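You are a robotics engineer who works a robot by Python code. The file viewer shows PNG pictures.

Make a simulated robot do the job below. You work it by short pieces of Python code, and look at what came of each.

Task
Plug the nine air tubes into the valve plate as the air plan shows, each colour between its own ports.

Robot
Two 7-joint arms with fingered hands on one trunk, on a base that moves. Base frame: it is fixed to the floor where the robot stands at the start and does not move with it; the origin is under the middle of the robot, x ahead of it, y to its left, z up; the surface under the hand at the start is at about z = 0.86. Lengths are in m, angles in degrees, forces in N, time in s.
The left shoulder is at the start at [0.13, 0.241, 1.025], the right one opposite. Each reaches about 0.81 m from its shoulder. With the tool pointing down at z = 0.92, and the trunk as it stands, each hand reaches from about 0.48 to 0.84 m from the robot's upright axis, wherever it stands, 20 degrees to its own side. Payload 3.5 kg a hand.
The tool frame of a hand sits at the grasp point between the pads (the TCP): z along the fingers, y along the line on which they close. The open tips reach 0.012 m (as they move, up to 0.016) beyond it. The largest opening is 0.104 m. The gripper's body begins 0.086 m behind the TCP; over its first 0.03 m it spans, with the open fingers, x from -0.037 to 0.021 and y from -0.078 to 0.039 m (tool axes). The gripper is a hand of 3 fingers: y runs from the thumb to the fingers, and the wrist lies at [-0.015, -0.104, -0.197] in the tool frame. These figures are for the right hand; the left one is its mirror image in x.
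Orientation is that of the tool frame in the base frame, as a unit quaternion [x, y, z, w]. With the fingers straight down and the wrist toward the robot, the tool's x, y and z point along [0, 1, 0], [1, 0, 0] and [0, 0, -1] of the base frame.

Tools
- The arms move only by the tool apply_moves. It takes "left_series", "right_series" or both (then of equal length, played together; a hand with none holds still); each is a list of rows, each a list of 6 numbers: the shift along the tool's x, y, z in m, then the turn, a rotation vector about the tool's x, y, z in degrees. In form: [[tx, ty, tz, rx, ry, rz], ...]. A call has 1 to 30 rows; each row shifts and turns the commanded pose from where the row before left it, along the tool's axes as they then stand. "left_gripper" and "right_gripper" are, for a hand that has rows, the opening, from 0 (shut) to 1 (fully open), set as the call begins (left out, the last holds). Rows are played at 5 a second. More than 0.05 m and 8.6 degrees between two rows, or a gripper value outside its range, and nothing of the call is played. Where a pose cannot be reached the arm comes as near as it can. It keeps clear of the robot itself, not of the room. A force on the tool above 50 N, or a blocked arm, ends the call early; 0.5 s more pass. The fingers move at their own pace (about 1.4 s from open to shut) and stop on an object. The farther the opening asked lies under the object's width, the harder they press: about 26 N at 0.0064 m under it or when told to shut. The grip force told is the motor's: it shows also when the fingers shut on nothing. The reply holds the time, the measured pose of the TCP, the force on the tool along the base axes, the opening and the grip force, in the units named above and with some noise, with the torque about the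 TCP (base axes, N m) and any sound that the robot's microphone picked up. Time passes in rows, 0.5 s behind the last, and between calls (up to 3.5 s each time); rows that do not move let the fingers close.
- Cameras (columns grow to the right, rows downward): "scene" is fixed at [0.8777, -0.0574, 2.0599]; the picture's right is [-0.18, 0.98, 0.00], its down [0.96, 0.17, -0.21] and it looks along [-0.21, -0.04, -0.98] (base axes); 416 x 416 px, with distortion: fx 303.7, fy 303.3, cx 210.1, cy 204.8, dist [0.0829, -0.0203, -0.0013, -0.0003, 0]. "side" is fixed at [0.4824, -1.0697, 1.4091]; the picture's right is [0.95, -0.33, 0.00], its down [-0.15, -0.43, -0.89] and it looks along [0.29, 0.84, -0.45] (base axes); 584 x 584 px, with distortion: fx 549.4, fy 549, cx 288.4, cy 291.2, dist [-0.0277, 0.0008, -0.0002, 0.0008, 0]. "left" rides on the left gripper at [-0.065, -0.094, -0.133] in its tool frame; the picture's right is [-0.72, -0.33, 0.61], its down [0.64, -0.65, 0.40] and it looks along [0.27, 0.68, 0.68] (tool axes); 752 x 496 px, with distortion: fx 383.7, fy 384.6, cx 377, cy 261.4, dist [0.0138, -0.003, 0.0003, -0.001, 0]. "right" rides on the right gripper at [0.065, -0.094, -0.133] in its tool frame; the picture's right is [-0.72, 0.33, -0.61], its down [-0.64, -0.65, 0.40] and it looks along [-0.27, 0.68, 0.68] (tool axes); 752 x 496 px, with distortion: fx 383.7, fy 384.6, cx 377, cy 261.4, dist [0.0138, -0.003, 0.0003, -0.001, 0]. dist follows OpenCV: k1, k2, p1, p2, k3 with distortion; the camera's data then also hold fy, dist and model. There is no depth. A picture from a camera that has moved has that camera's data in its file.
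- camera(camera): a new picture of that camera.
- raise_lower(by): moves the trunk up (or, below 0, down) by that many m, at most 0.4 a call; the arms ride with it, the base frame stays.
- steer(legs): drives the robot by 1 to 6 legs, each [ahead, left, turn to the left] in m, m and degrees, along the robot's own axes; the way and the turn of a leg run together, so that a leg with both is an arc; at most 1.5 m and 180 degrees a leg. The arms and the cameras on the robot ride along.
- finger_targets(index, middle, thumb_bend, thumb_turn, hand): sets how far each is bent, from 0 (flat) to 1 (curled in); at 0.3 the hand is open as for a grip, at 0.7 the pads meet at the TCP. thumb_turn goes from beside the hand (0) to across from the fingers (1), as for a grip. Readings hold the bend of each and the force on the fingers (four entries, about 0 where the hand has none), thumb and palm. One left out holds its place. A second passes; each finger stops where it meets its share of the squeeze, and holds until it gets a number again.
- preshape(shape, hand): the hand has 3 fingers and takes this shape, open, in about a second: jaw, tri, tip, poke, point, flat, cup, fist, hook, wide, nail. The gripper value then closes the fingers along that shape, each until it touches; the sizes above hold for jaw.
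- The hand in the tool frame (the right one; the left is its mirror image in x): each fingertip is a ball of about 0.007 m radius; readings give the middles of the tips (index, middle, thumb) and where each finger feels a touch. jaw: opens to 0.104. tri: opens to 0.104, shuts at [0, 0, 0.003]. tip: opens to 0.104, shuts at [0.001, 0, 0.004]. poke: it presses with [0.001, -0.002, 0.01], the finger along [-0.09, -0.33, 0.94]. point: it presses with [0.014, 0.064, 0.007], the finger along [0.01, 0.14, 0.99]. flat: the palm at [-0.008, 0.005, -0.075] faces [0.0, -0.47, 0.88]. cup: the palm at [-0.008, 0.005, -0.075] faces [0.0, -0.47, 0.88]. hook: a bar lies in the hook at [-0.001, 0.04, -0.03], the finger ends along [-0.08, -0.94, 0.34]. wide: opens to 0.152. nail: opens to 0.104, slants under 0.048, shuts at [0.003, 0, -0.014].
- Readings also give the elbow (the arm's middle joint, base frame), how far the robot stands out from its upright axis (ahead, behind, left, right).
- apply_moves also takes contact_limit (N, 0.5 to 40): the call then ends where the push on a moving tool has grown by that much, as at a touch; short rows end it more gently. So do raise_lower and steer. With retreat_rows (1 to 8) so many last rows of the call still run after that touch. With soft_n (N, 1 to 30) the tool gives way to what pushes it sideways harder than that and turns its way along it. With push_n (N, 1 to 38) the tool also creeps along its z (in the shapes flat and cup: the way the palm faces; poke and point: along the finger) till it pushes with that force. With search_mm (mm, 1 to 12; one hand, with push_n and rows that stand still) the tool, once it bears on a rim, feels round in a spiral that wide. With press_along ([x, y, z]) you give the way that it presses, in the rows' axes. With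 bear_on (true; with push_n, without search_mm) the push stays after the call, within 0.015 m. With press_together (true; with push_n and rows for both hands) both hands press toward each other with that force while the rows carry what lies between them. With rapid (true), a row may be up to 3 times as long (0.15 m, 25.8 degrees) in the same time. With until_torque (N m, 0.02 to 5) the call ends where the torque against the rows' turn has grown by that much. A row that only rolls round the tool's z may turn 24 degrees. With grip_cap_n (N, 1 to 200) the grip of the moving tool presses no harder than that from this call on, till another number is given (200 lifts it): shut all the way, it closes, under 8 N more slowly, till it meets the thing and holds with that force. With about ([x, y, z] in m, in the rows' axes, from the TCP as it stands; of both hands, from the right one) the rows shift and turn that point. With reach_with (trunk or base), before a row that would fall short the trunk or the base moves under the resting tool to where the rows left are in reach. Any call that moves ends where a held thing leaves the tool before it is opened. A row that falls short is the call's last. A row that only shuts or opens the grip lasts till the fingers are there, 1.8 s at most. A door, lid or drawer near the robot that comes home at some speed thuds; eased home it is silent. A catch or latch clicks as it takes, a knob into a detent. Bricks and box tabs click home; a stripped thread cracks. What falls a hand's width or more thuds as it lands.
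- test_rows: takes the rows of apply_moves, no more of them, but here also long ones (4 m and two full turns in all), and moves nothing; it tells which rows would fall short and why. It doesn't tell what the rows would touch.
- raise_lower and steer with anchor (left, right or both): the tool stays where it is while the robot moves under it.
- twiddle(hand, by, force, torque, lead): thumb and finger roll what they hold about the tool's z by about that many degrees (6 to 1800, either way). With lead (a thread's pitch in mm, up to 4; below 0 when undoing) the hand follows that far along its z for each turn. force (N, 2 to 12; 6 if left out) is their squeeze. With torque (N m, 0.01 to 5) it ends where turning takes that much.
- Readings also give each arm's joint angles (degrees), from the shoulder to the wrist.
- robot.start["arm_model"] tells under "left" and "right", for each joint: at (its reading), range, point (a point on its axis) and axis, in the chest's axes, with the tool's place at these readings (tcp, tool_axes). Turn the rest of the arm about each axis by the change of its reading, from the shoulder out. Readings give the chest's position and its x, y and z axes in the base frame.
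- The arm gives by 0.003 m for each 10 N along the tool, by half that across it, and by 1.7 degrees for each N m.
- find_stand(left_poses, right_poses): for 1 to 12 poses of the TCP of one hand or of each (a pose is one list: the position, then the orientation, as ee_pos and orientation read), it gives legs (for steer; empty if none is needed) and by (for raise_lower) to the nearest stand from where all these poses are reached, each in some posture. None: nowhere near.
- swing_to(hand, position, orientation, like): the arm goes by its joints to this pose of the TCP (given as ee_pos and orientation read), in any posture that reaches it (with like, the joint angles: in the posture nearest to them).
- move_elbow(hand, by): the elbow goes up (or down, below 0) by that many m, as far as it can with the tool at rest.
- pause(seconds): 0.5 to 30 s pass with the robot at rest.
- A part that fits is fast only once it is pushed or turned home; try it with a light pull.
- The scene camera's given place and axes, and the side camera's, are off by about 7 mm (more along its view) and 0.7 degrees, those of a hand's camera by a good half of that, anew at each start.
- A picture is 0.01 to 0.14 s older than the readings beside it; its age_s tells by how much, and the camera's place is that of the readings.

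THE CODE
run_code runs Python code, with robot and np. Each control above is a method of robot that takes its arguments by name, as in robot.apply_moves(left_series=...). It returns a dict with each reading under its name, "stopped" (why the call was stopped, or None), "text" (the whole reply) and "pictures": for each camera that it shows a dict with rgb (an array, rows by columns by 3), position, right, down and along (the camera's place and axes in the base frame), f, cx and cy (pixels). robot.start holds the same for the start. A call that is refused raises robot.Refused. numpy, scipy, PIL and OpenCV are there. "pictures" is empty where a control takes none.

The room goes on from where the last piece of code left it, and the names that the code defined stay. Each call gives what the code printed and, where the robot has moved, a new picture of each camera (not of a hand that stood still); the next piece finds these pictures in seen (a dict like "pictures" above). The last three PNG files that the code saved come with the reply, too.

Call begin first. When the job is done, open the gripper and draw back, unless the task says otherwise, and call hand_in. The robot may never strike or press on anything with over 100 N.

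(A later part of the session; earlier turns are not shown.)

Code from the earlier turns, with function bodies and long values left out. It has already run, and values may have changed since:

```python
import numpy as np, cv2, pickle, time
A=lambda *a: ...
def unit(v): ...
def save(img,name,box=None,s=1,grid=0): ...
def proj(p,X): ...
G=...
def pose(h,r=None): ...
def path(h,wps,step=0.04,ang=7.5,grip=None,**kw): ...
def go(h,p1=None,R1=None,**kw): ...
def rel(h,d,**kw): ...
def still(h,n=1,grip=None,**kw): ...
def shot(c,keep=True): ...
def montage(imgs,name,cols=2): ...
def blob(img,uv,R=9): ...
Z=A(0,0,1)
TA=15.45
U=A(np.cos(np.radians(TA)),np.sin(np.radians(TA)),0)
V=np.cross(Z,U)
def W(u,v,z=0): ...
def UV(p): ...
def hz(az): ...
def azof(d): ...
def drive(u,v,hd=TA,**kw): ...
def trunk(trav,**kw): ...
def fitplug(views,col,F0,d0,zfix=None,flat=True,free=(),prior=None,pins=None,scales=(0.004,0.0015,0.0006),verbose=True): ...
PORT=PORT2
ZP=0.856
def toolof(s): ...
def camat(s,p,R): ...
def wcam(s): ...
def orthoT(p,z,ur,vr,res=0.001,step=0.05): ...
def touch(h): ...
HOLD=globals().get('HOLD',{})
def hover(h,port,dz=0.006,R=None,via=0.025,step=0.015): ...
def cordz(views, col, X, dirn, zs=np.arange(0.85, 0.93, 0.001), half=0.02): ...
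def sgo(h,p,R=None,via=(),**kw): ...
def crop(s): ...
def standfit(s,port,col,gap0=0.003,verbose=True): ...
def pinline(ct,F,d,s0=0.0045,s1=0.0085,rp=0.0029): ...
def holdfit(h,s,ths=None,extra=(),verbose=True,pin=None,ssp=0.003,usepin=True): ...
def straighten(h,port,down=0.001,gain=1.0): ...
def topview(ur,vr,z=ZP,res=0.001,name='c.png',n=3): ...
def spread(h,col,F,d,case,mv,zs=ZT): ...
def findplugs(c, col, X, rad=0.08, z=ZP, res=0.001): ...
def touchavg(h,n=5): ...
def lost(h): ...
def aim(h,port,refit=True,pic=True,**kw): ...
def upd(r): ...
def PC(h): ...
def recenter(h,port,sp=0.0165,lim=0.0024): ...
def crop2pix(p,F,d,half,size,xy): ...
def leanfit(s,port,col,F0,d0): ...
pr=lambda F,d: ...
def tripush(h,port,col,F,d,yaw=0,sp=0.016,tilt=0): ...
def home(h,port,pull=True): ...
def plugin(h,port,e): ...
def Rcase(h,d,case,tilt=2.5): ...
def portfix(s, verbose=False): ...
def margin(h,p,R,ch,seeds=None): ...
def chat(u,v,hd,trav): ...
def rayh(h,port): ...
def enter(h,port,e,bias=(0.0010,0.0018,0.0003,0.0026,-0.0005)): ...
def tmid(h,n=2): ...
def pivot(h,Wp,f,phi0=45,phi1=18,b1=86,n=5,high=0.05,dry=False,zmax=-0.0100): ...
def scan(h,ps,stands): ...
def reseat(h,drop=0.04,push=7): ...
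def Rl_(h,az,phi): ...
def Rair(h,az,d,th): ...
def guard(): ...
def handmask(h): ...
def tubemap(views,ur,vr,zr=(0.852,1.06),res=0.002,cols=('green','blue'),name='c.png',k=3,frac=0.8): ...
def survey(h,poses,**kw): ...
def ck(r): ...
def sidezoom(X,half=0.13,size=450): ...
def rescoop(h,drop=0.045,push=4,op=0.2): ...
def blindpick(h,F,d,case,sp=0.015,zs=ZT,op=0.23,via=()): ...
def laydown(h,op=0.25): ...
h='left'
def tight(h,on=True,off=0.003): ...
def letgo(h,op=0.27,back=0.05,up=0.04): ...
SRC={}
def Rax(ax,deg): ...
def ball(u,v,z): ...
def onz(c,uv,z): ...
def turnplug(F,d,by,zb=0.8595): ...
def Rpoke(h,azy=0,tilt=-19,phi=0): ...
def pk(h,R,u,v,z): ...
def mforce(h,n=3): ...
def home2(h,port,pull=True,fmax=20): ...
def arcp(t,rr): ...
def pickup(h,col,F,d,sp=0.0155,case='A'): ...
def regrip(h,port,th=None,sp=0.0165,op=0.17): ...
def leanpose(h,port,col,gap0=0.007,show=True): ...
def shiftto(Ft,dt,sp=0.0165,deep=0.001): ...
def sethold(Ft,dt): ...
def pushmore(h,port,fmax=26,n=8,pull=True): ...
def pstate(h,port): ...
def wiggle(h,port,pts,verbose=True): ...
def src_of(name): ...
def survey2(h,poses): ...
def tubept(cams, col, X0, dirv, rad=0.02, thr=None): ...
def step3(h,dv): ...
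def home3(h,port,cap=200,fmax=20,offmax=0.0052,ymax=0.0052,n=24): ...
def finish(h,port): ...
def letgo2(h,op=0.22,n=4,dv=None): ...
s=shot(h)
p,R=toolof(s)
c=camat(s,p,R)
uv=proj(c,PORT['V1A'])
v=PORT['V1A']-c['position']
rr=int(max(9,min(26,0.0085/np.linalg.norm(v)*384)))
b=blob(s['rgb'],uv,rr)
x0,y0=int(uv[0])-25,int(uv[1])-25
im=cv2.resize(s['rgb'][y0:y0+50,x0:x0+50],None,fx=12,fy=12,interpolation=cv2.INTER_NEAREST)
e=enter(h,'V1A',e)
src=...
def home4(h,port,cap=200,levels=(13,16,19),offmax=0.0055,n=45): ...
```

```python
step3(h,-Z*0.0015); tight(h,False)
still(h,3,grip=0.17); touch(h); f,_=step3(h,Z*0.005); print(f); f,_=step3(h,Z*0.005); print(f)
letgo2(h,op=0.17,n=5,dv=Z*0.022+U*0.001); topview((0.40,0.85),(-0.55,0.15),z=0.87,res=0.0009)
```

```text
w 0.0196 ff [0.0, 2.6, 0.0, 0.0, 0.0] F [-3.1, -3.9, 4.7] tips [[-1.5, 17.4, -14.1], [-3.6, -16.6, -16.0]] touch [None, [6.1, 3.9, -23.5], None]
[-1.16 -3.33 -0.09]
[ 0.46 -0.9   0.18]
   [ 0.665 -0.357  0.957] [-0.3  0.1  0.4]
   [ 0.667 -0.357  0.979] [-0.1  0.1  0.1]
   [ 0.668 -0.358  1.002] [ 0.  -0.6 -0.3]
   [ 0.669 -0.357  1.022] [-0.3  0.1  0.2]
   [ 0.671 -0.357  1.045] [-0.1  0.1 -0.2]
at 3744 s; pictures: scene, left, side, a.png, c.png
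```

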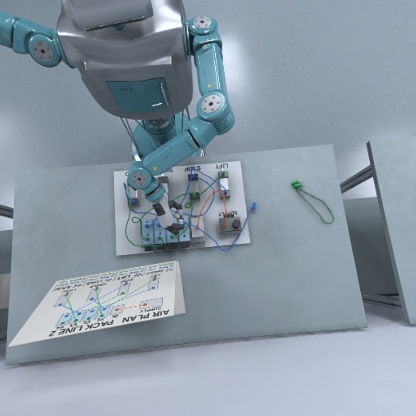

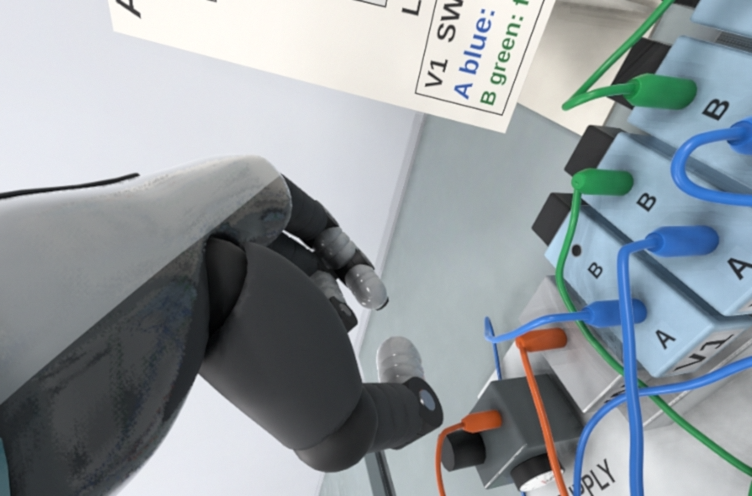

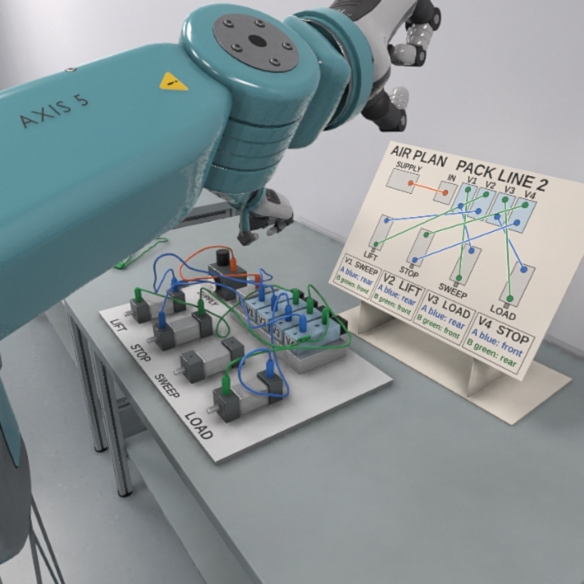

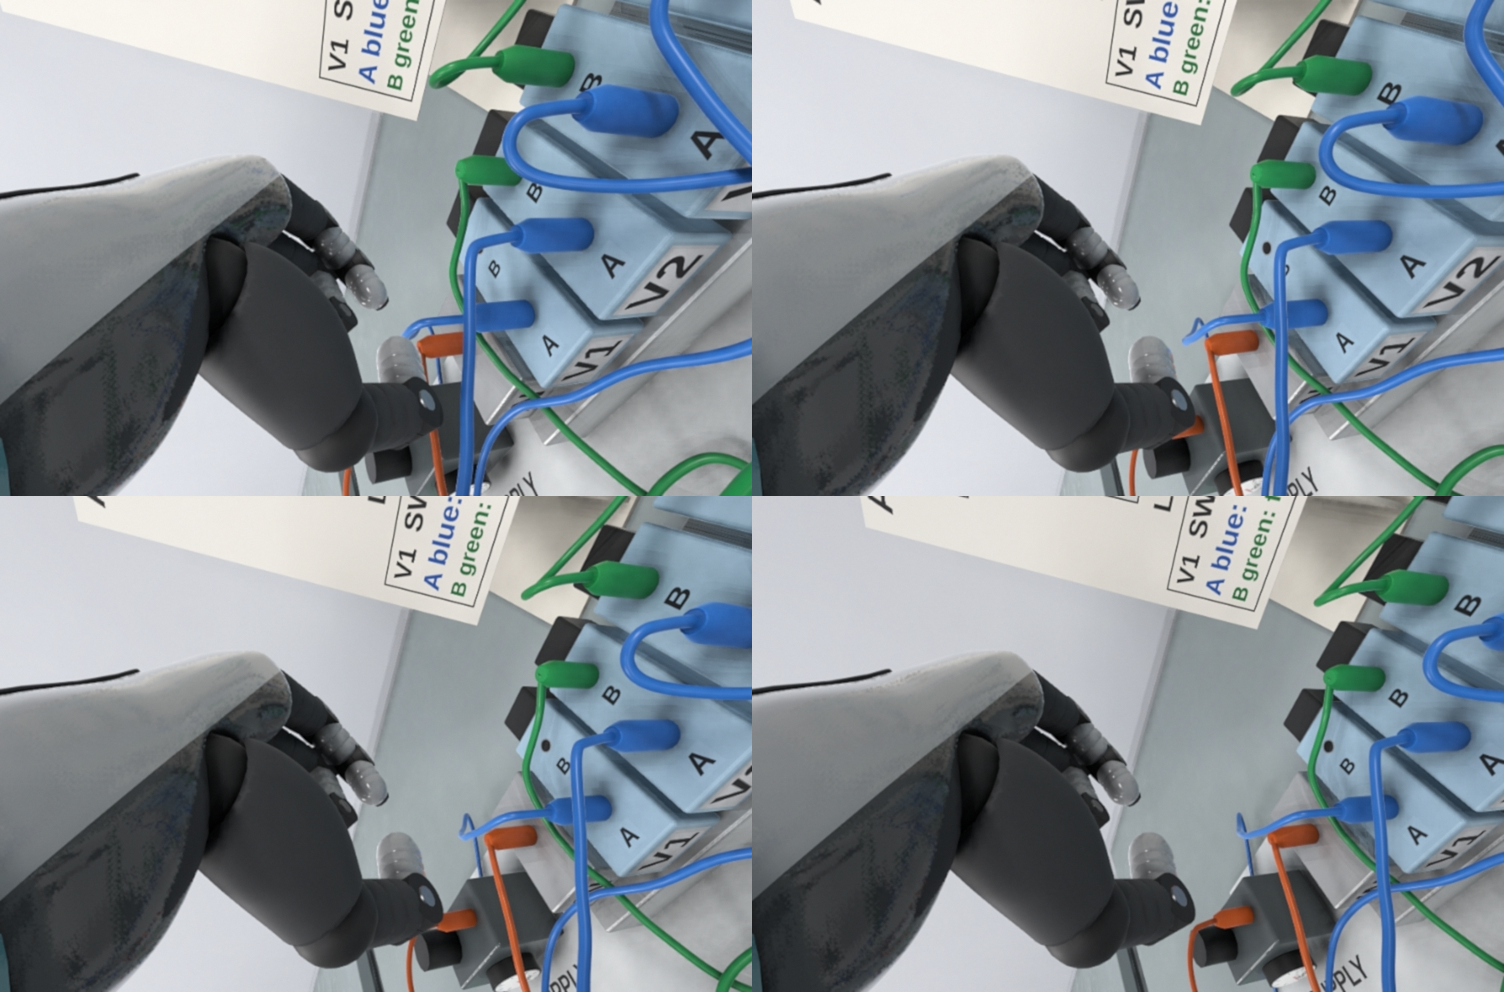

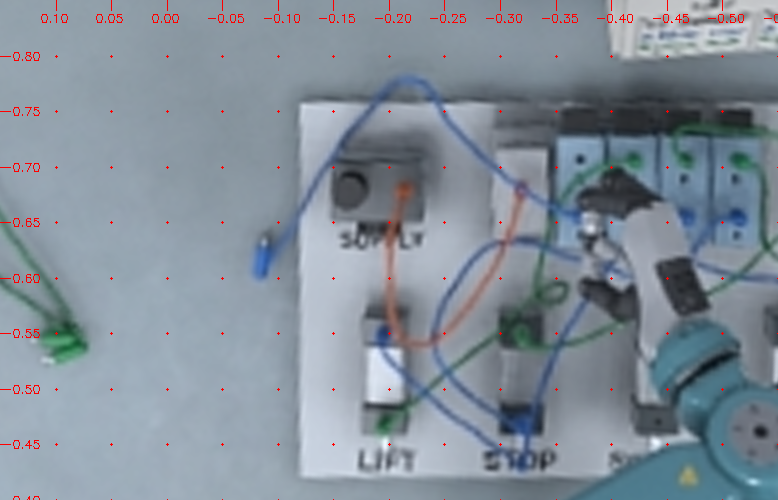

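```python
sgo(h,W(0.66,-0.30,1.12),Rl_(h,-90,10),step=0.02); sgo(h,W(0.62,-0.1,1.12),Rl_(h,-110,0),step=0.03); drive(0.06,-0.33); trunk(0.22)
VW5=survey2(h,[(0.60,0.03,1.02,-110,-15),(0.68,0.02,1.0,-150,-10),(0.55,-0.02,1.02,-75,-15),(0.70,-0.03,1.02,-185,-10)])
pt=topview((0.40,0.85),(-0.55,0.15),z=0.87,res=0.0009)
L=findplugs(wcam(G['shots'][[i for i,s_ in enumerate(G['shots']) if s_['cam']=='left'][-1]]),'blue',W(0.615,-0.085,ZP),0.05)
dv=unit(U*0.85-V*0.5)
for q in [(0.635,-0.11,0.875),(0.655,-0.122,0.885),(0.68,-0.135,0.895),(0.71,-0.155,0.91)]: tubept(VW5,'blue',W(*q),dv,rad=0.03)
montage([c['rgb'] for c in VW5],'a.png',2)
```

```text
base [ 0.0622 -0.3284] 15.5
skip (0.7, -0.03, 1.02, -185, -10)
  plug blue [ 0.5983 -0.0824] az rel 170 score 62
  tube at [ 0.636  -0.1083  0.858 ] rms 0.0 mm views 3.0
  tube at [ 0.656  -0.1203  0.8605] rms 0.2 mm views 3.0
  tube at [ 0.682  -0.1316  0.865 ] rms 0.8 mm views 3.0
  tube at [ 0.7148 -0.1468  0.88  ] rms 5.2 mm views 3.0
at 3758 s; pictures: scene, right, left, side, c.png, a.png
```

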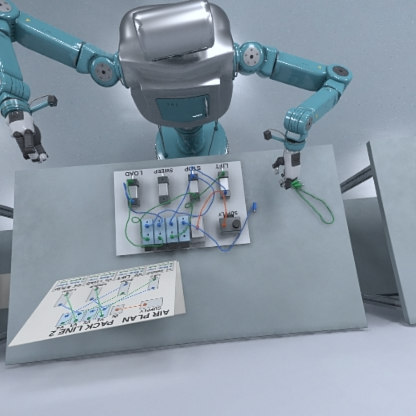

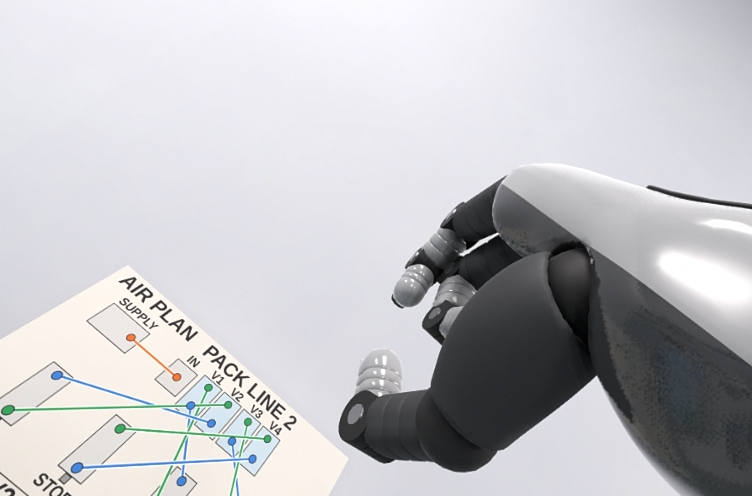

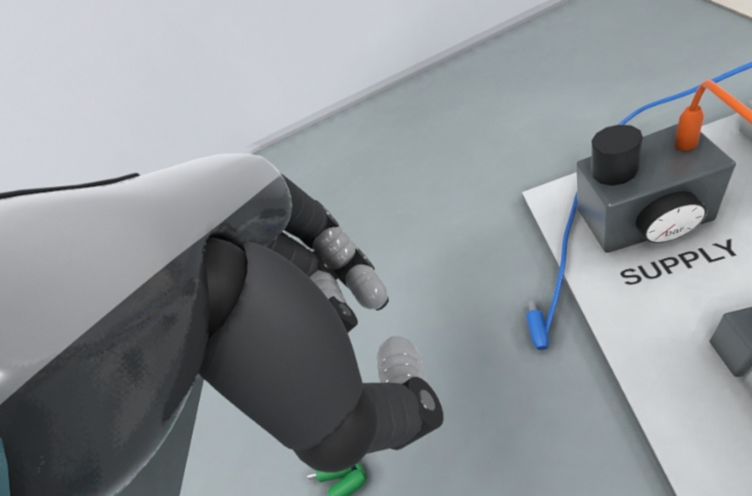

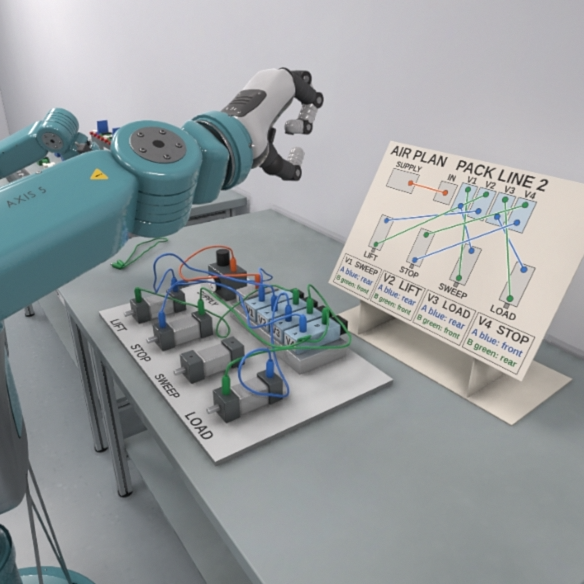

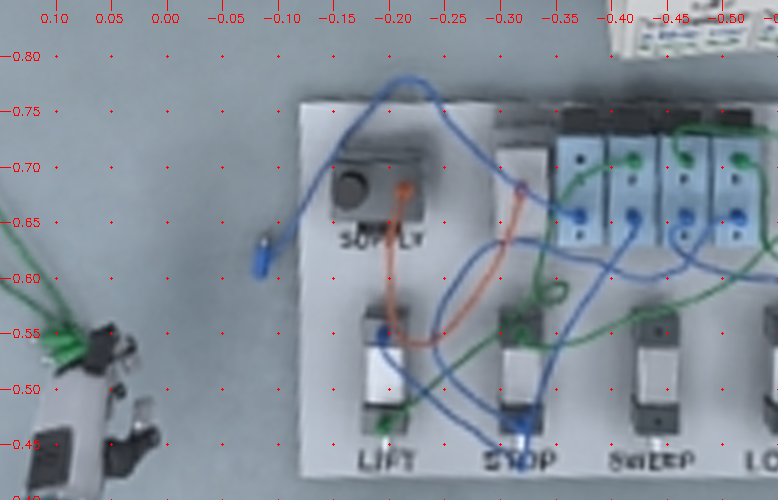

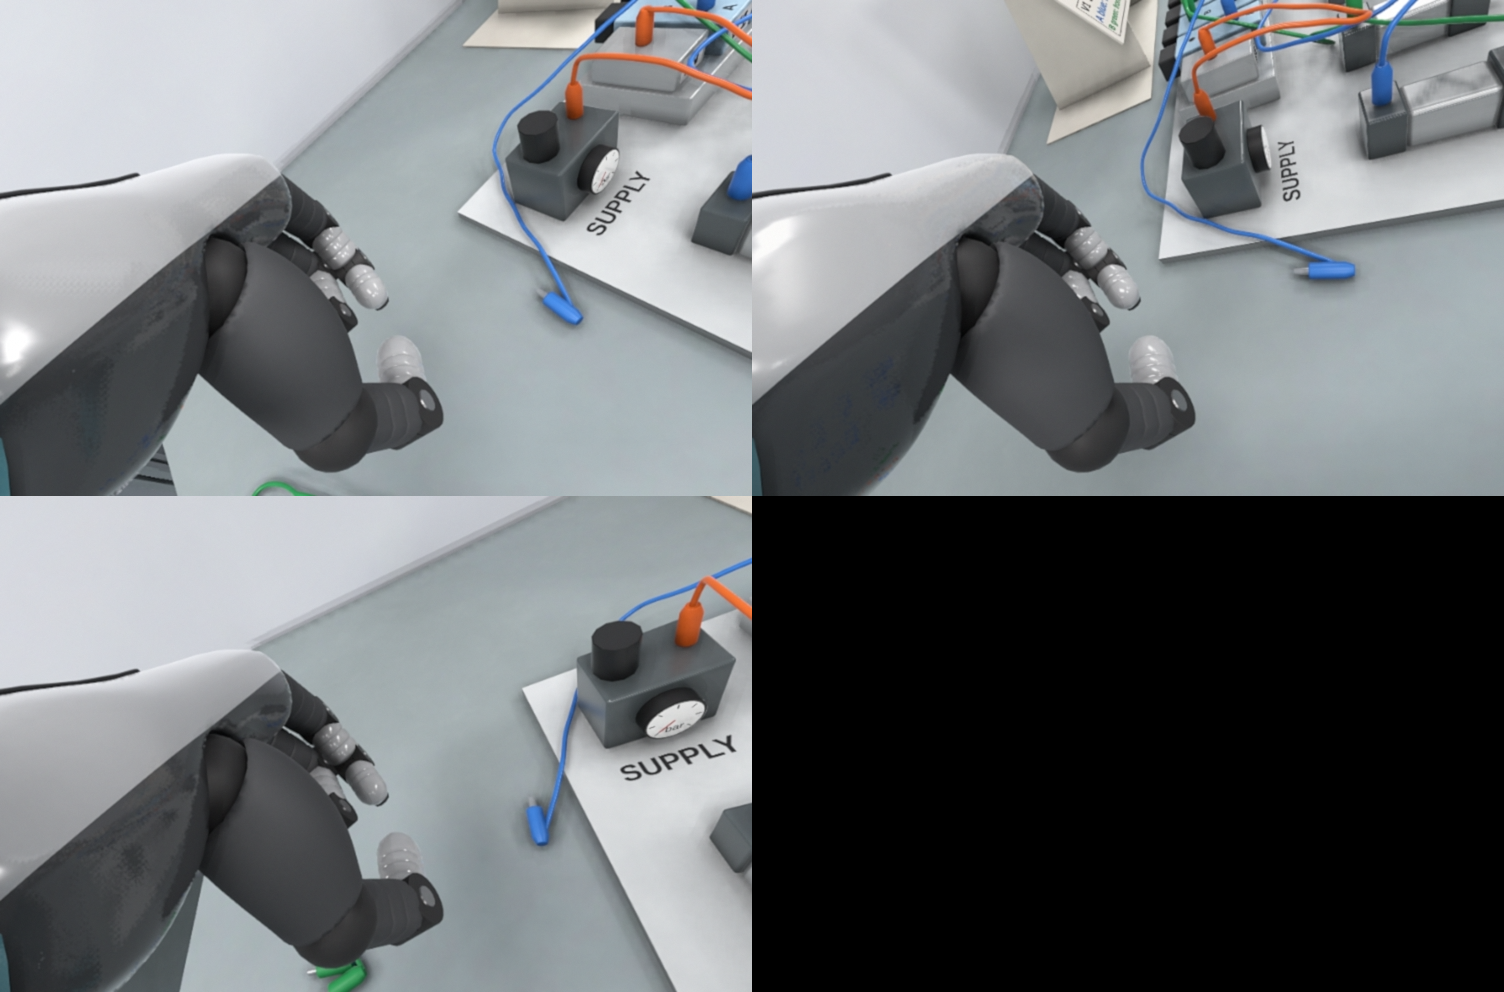

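```python
cs=VW5
F,d=fitplug(cs,'blue',W(0.628,-0.087,ZP),hz(TA-10),zfix=ZP,scales=(0.003,0.0015,0.0007),verbose=False); print(UV(F),azof(d)-TA)
rear=F-d*0.030; az0=azof(d)-TA; print(UV(rear))
upd(robot.preshape(shape='poke',hand=h)); R=Rl_(h,-90,-8); tipo=R@A(-0.001,-0.002,0.003)
def arcq(t,rr,z=0.8595): q=rear+hz(TA+t)*rr; q[2]=z; return q-tipo
sgo(h,arcq(az0-17,0.040,0.92),R,step=0.02); sgo(h,arcq(az0-17,0.040,0.875),R,step=0.01); a=[crop(shot(h))]
r=go(h,arcq(az0-17,0.040),R,step=0.003,contact_limit=2); print(UV(pose(h)[0]+tipo)); a.append(crop(shot(h)))
for t in (az0+10,az0+40):
    r=path(h,[(arcq(t-15,0.038),R),(arcq(t,0.036),R)],step=0.004,contact_limit=3); a.append(crop(shot(h)))
montage(a,'a.png',4); topview((0.50,0.80),(-0.25,0.05),res=0.0006)
```

```text
[ 0.6257 -0.0871  0.856 ] -9.990002060569658
[ 0.5961 -0.0819  0.856 ]
[ 0.6318 -0.1018  0.8596]
at 3768 s; pictures: scene, left, side, a.png, c.png
```

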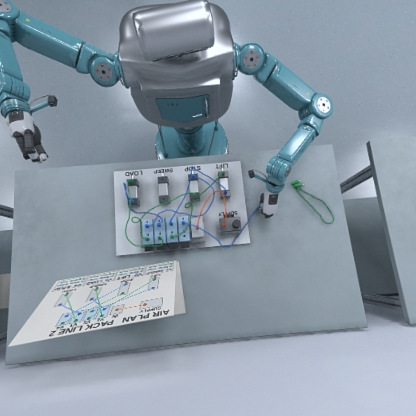

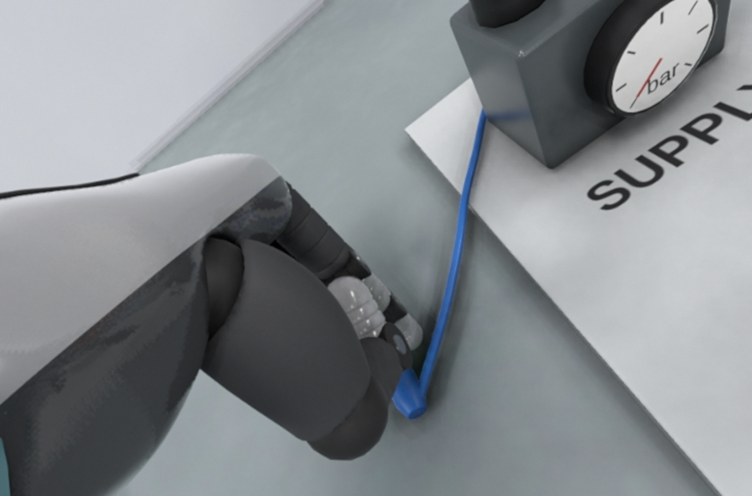

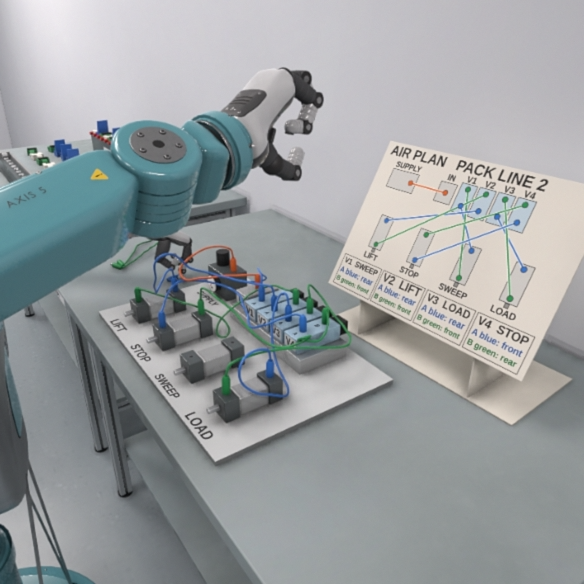

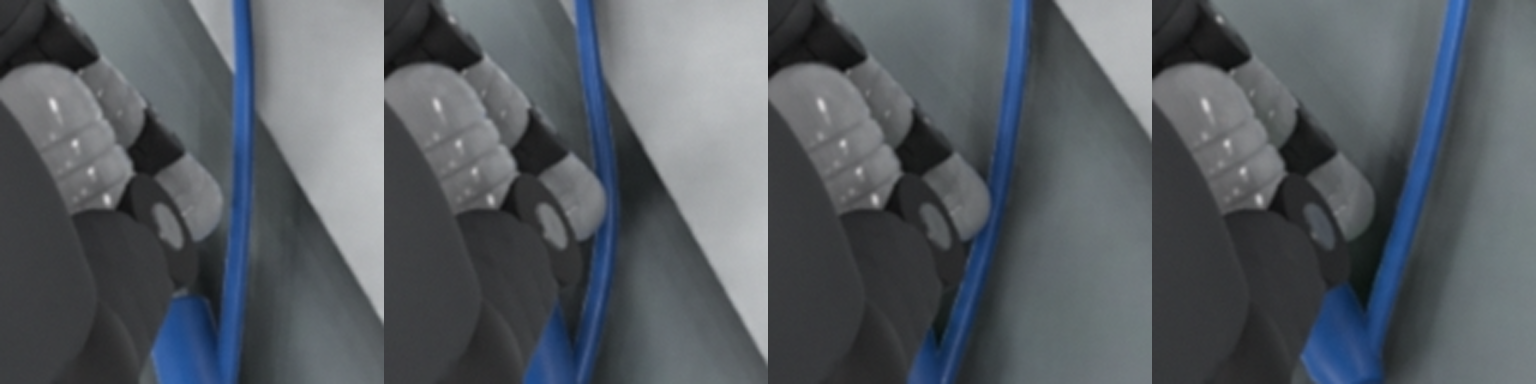

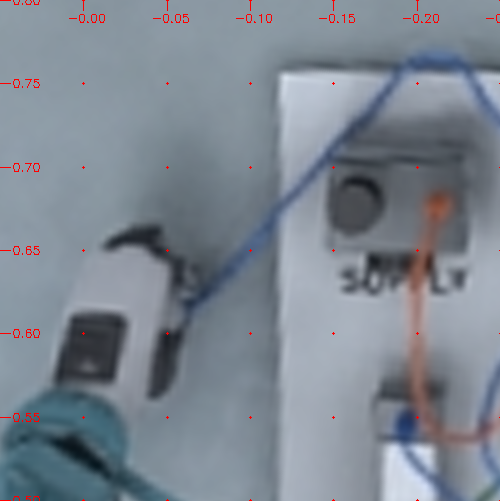

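```python
rel(h,Z*0.03,step=0.008); sgo(h,W(0.60,0.02,0.95),R,step=0.015); still(h,2); s=shot(h); c=wcam(s)
L=findplugs(c,'blue',W(0.62,-0.05,ZP),0.06); save(orthoT(c,ZP,(0.54,0.72),(-0.14,0.04),0.0003,0.02),'a.png')
```

```text
plug blue [ 0.6294 -0.0507] az rel 4 score 115
at 3771 s; pictures: scene, left, side, a.png
```

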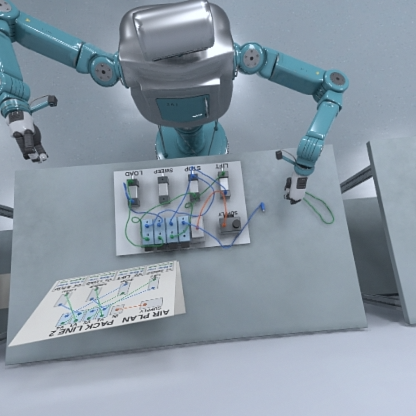

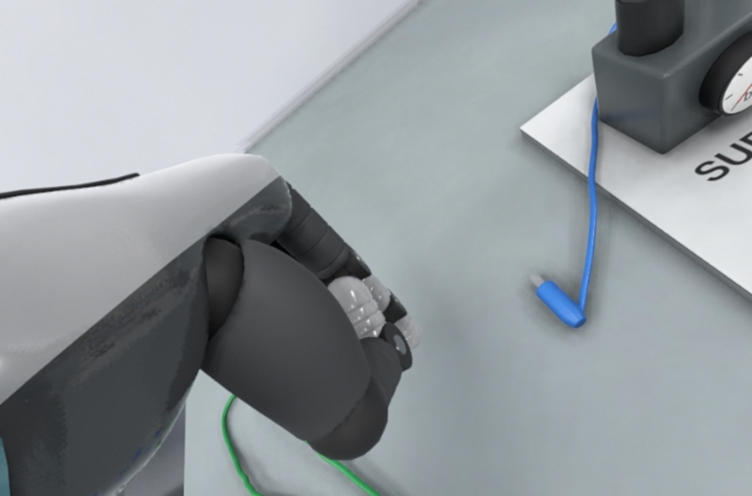

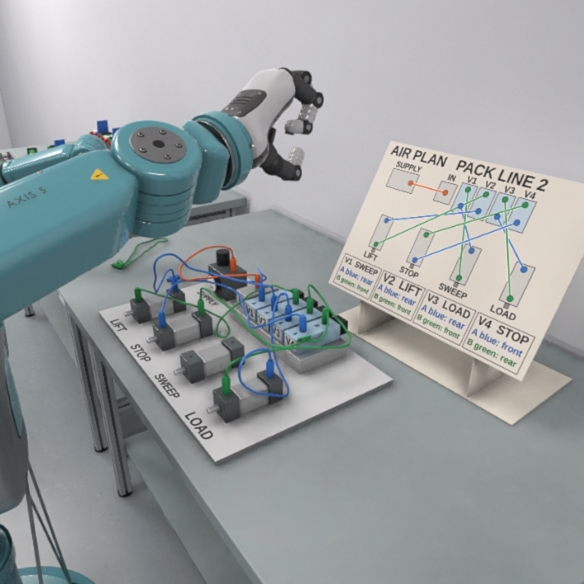

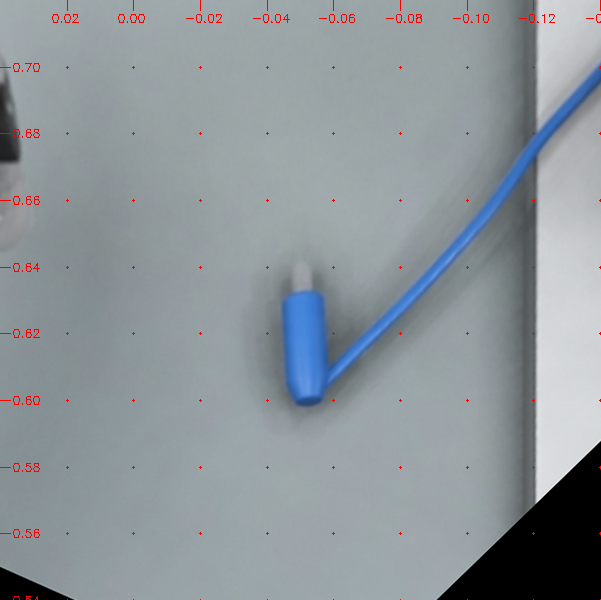

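```python
src='''
def lookplug(col,X,d0,off=(-0.02,0.06)):
    sgo(h,X+U*off[0]+V*off[1]+Z*0.085,R,step=0.02); still(h,2); c=wcam(shot(h)); best=None
    uvv=UV(X); im=orthoT(c,ZP,(uvv[0]-0.07,uvv[0]+0.07),(uvv[1]-0.07,uvv[1]+0.07),0.0004,0.02)
    L=findplugs(c,col,X,0.07); return L,im
def sweep(F,d,by,rr=0.039,zb=0.8588):
    rear=F-d*0.030; a0=azof(d); sg=np.sign(by)
    def q(t,z=zb): x=rear+hz(t)*rr; x[2]=z; return x-tipo
    t0=a0-sg*20
    sgo(h,q(t0,0.90),R,step=0.02); sgo(h,q(t0,0.872),R,step=0.01); r=go(h,q(t0),R,step=0.003,contact_limit=2)
    n=max(1,int(abs(by)/15)); path(h,[(q(a0-sg*14+by*(k+1)/n),R) for k in range(n)],step=0.005,contact_limit=3)
    rel(h,-hz(a0+by+sg*90)*0.003+Z*0.002,step=0.003); rel(h,Z*0.03,step=0.01)
'''
exec(src); open('lib40.py','w').write(src)
F,d=L[0]; ims=[]
for k in range(2):
    sweep(F,d,65); L,im=lookplug('blue',F,d); ims.append(im); F,d=L[0]
    if (azof(d)-TA)%360>125 and (azof(d)-TA)%360<300: break
montage(ims,'a.png',3)
```

```text
plug blue [ 0.6117 -0.0261] az rel 68 score 157
  plug blue [ 0.5783 -0.0351] az rel 138 score 154
at 3793 s; pictures: scene, left, side, a.png
```

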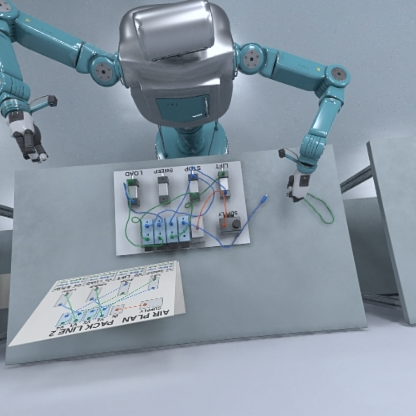

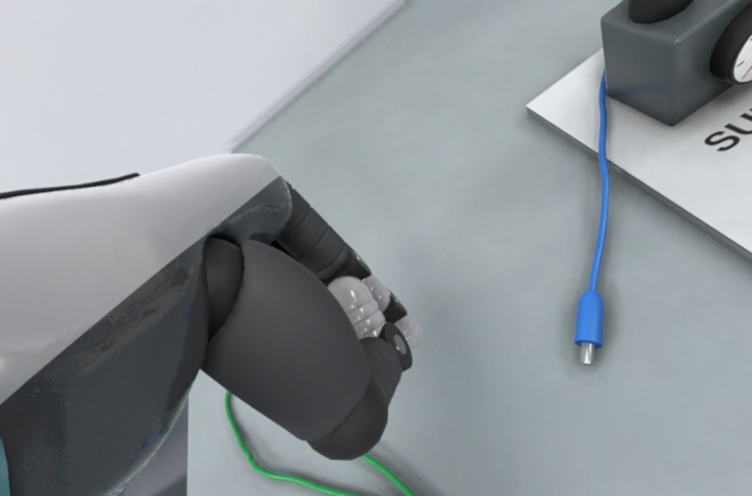

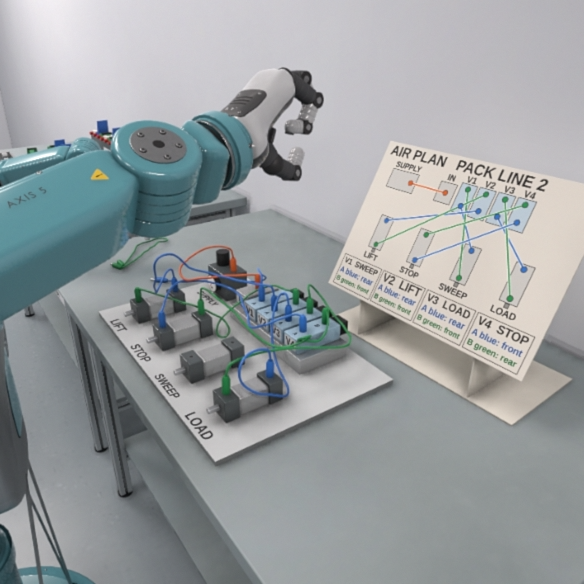

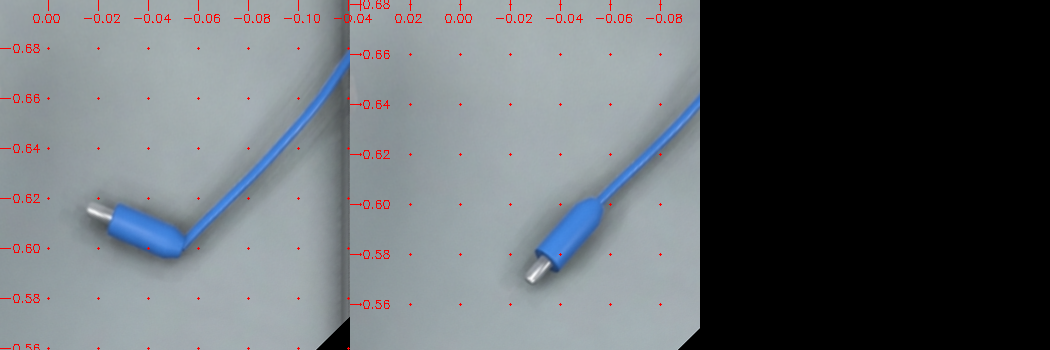

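```python
sweep(F,d,15); L,im=lookplug('blue',F,d); F,d=L[0]
rel(h,Z*0.04,step=0.02); upd(robot.preshape(shape='nail',hand=h)); still(h,1,grip=0.23); trunk(0.19)
R=Rcase(h,d,'A'); pp_=F-d*0.0155; pp_[2]=0.845
sgo(h,pp_+Z*0.10,Rl_(h,-150,0),step=0.02,ang=6); sgo(h,pp_+Z*0.09,R,step=0.02,ang=6); still(h,1); s=shot(h); L=findplugs(wcam(s),'blue',F,0.05); print(G['st']['left_joint angles'])
pickup(h,'blue',F,d,sp=0.0155); print(G['st']['left_joint angles'])
```

```text
plug blue [ 0.5733 -0.0427] az rel 142 score 140
  plug blue [ 0.572  -0.0422] az rel 143 score 138
[94.4, 42.2, -63.9, 66.0, 116.4, -112.7, -93.6]
  (touch)
  touch z 0.845 expected 0.842
  w 0.0247 ff [0.1, 0.0, 0.1, 0.0, 0.5] F [0.6, 0.6, 0.8] tips [[-2.2, 20.5, -14.3], [-2.2, -20.1, -15.8]] touch [None, None, [-1.2, -20.9, -6.9]]
  w 0.0086 ff [5.5, 0.1, 0.0, 0.0, 6.4] F [-0.1, 0.7, 3.2] tips [[-2.3, 10.4, -13.6], [-2.5, -12.8, -16.5]] touch [[-4.1, 6.0, -13.3], None, [-3.3, -8.3, -14.0]]
  in tool F [-19.1  -1.7 -13.4] d [-1.    -0.013  0.   ] pinch at 16.1 mm
  w 0.0071 ff [8.3, 0.0, 0.0, 0.0, 8.3] F [0.3, -0.2, -0.5] tips [[-2.3, 10.4, -13.6], [-2.4, -12.9, -15.1]] touch [[-3.6, 4.8, -13.4], None, [-2.4, -7.1, -15.3]]
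  mid [ -2.6125  -1.1625 -14.6125]
[90.5, 43.0, -70.9, 65.7, 116.2, -104.6, -99.7]
at 3824 s; pictures: scene, right, left, side, a.png
```

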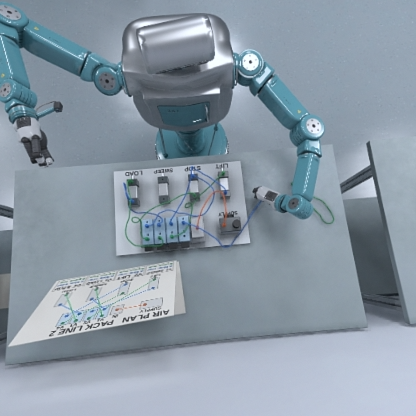

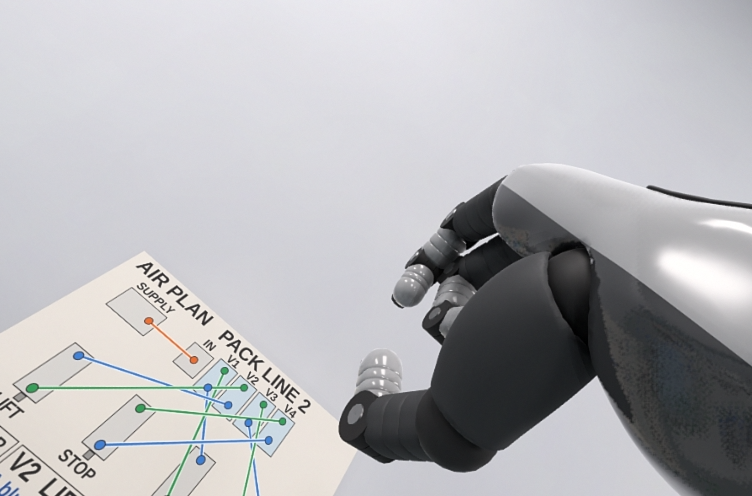

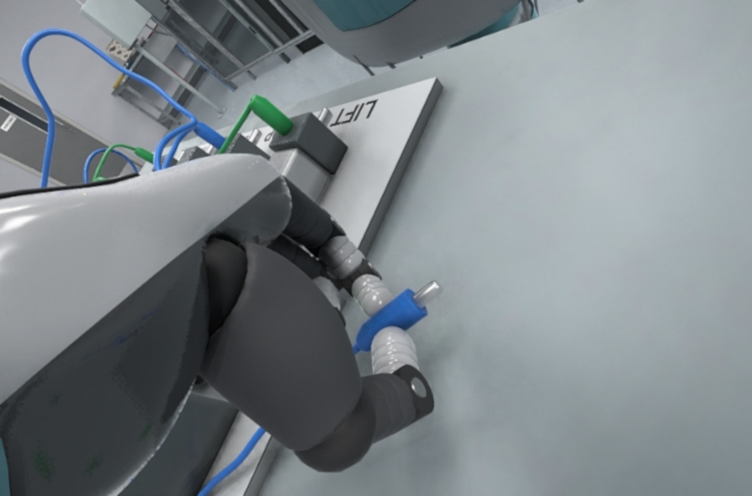

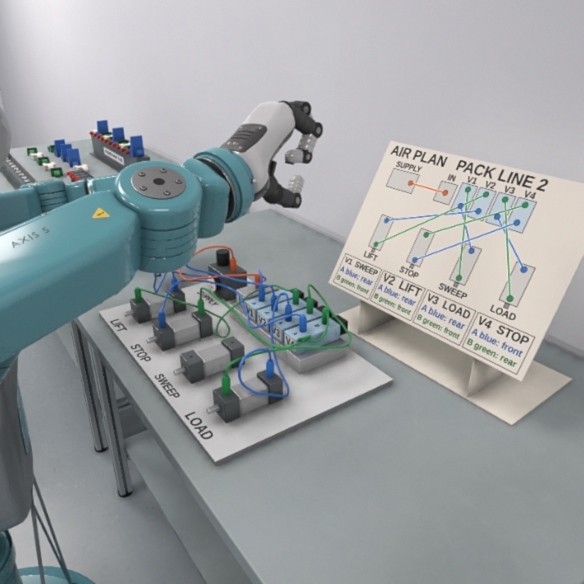

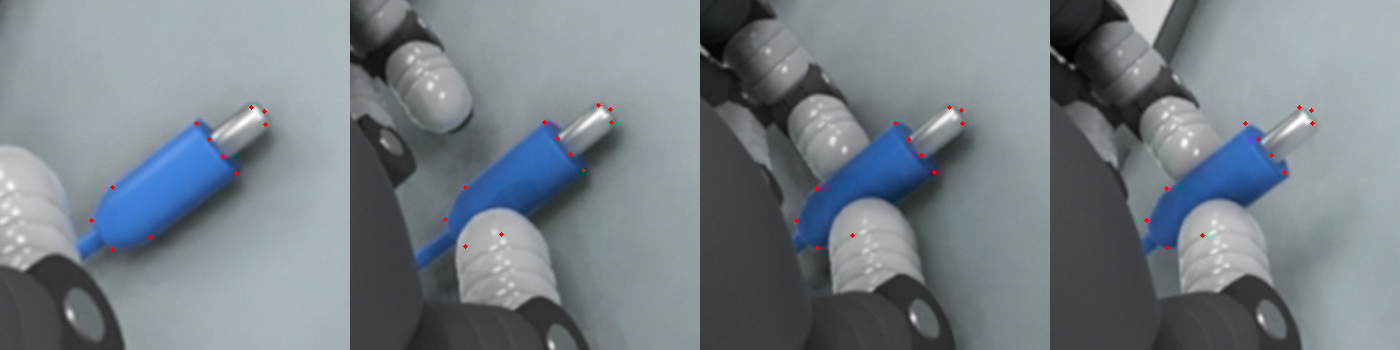

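```python
R=pose(h)[1]; ims=[]
ck(sgo(h,W(0.61,-0.06,0.97),R,step=0.012,contact_limit=3)); ck(sgo(h,W(0.66,-0.11,1.09),Rl_(h,-180,0),step=0.012,ang=5,contact_limit=3)); ims.append(shot(h)['rgb'])
drive(0.05,-0.42,anchor='left'); trunk(0.29,anchor='left')
ck(sgo(h,W(0.65,-0.2,1.22),Rl_(h,-135,0),step=0.012,ang=5,contact_limit=3)); ims.append(shot(h)['rgb'])
ck(sgo(h,W(0.58,-0.29,1.25),Rl_(h,-90,0),step=0.012,ang=5,contact_limit=3)); ims.append(shot(h)['rgb'])
drive(-0.02,-0.55,anchor='left')
ck(sgo(h,W(0.485,-0.385,1.12),Rl_(h,-90,5),step=0.012,contact_limit=3)); ck(sgo(h,W(0.478,-0.39,1.02),Rl_(h,-90,10),step=0.012,contact_limit=3)); s=shot(h); ims.append(s['rgb']); touch(h)
F,d=holdfit(h,s,ths=[-10,0,10],usepin=False); montage(ims,'a.png',2); topview((0.38,0.80),(-0.6,-0.1),z=0.95,res=0.0008)
```

```text
base [ 0.0475 -0.4051] 15.6
base [-0.0194 -0.5552] 15.4
  w 0.0072 ff [9.1, 0.0, 0.0, 0.1, 9.1] F [-1.5, 0.3, 0.3] tips [[-3.9, 9.0, -13.8], [-2.6, -12.6, -16.1]] touch [[-3.4, 5.1, -14.0], None, [-1.9, -8.3, -15.5]]
  hold d [-0.96  0.16  0.21] th 12.2 sp 16.8 off [-0.1 -0.2 -0.3] tip [-30.9   2.3  -8.8] score 75
at 3869 s; pictures: scene, right, left, side, a.png, c.png
```

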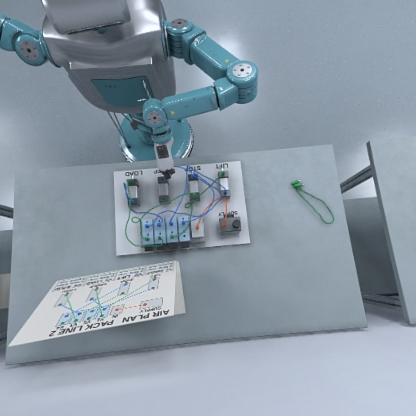

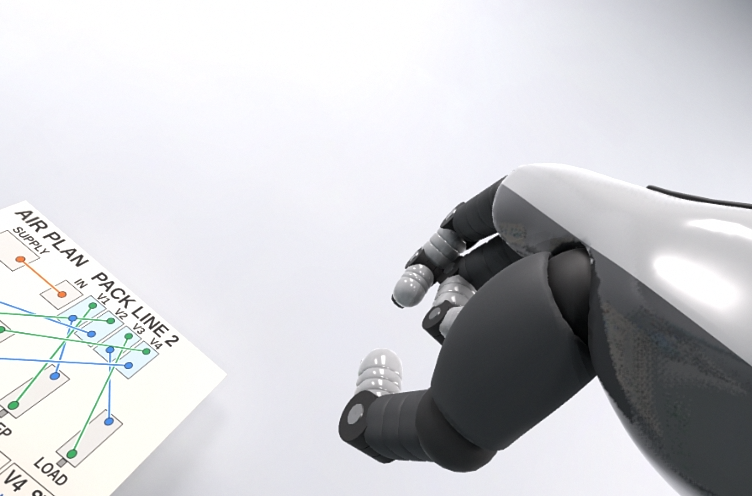

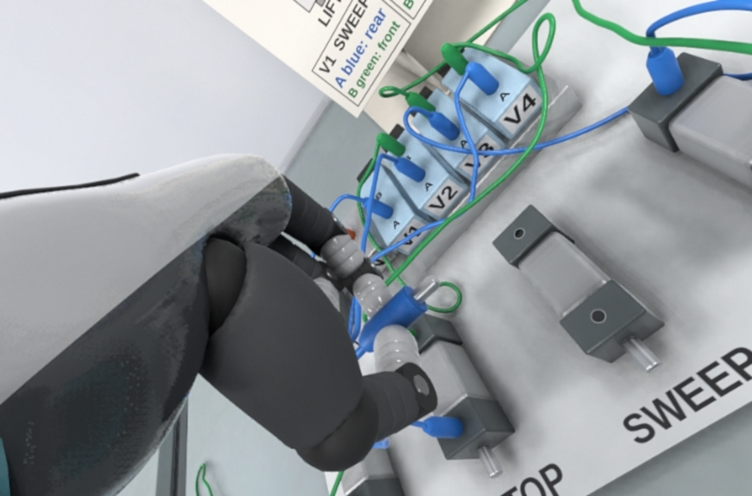

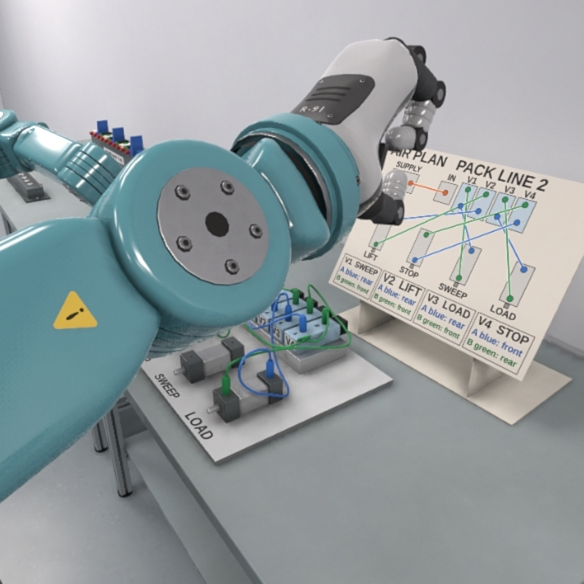

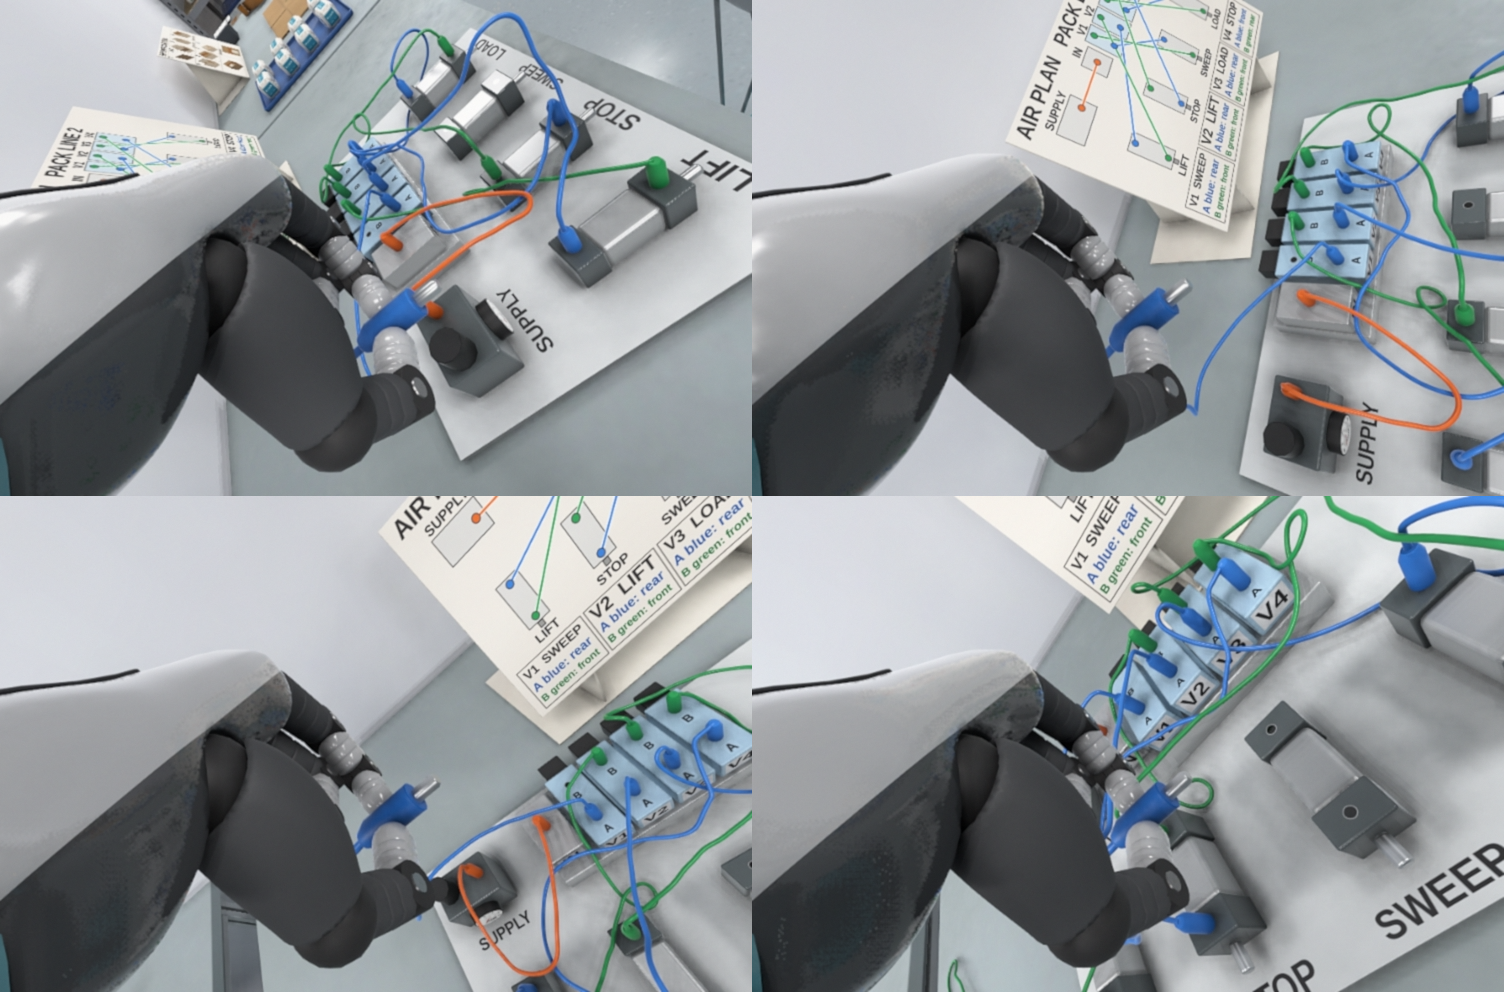

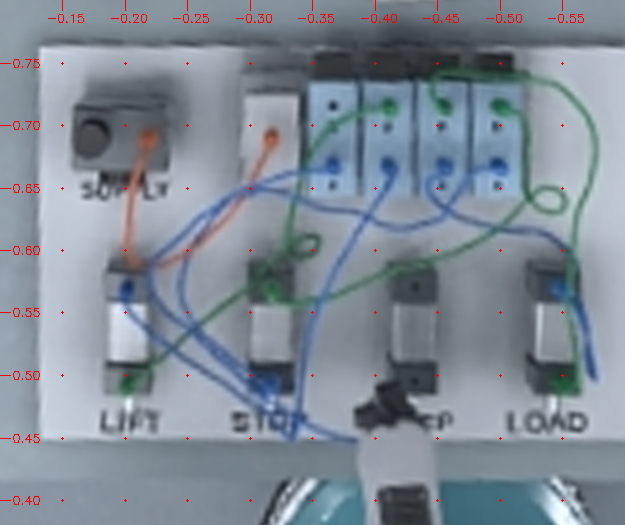

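```python
H=HOLD[h]; H['sp']=0.0163; H['th']=-7.0
pivot(h,PORT['SWEEPf']+V*0.020,-V); touch(h)
```

```text
pivot -7:x3.0,z-14.8,g10 8:x3.0,z-14.7,g10 23:x2.9,z-14.8,g10 38:x2.9,z-14.3,g10 53:x3.2,z-11.5,g10 68:x2.5,z-11.2,g10 free z-13.0
  hold d [-0.61 -0.01  0.79] th 52.1 sp 16.6 off [ 2.2 -0.4  1.7] tip [-18.4  -2.9   9.8] score 147 pin 9.8/-0.10*
  w 0.0066 ff [4.7, 0.1, 0.1, 0.1, 4.2] F [0.3, 0.3, 0.3] tips [[-3.7, 9.1, -13.0], [-3.0, -13.1, -15.2]] touch [[-3.2, 5.4, -13.2], None, [-1.1, -8.5, -13.3]]
at 3885 s; pictures: scene, left, side, b.png
```

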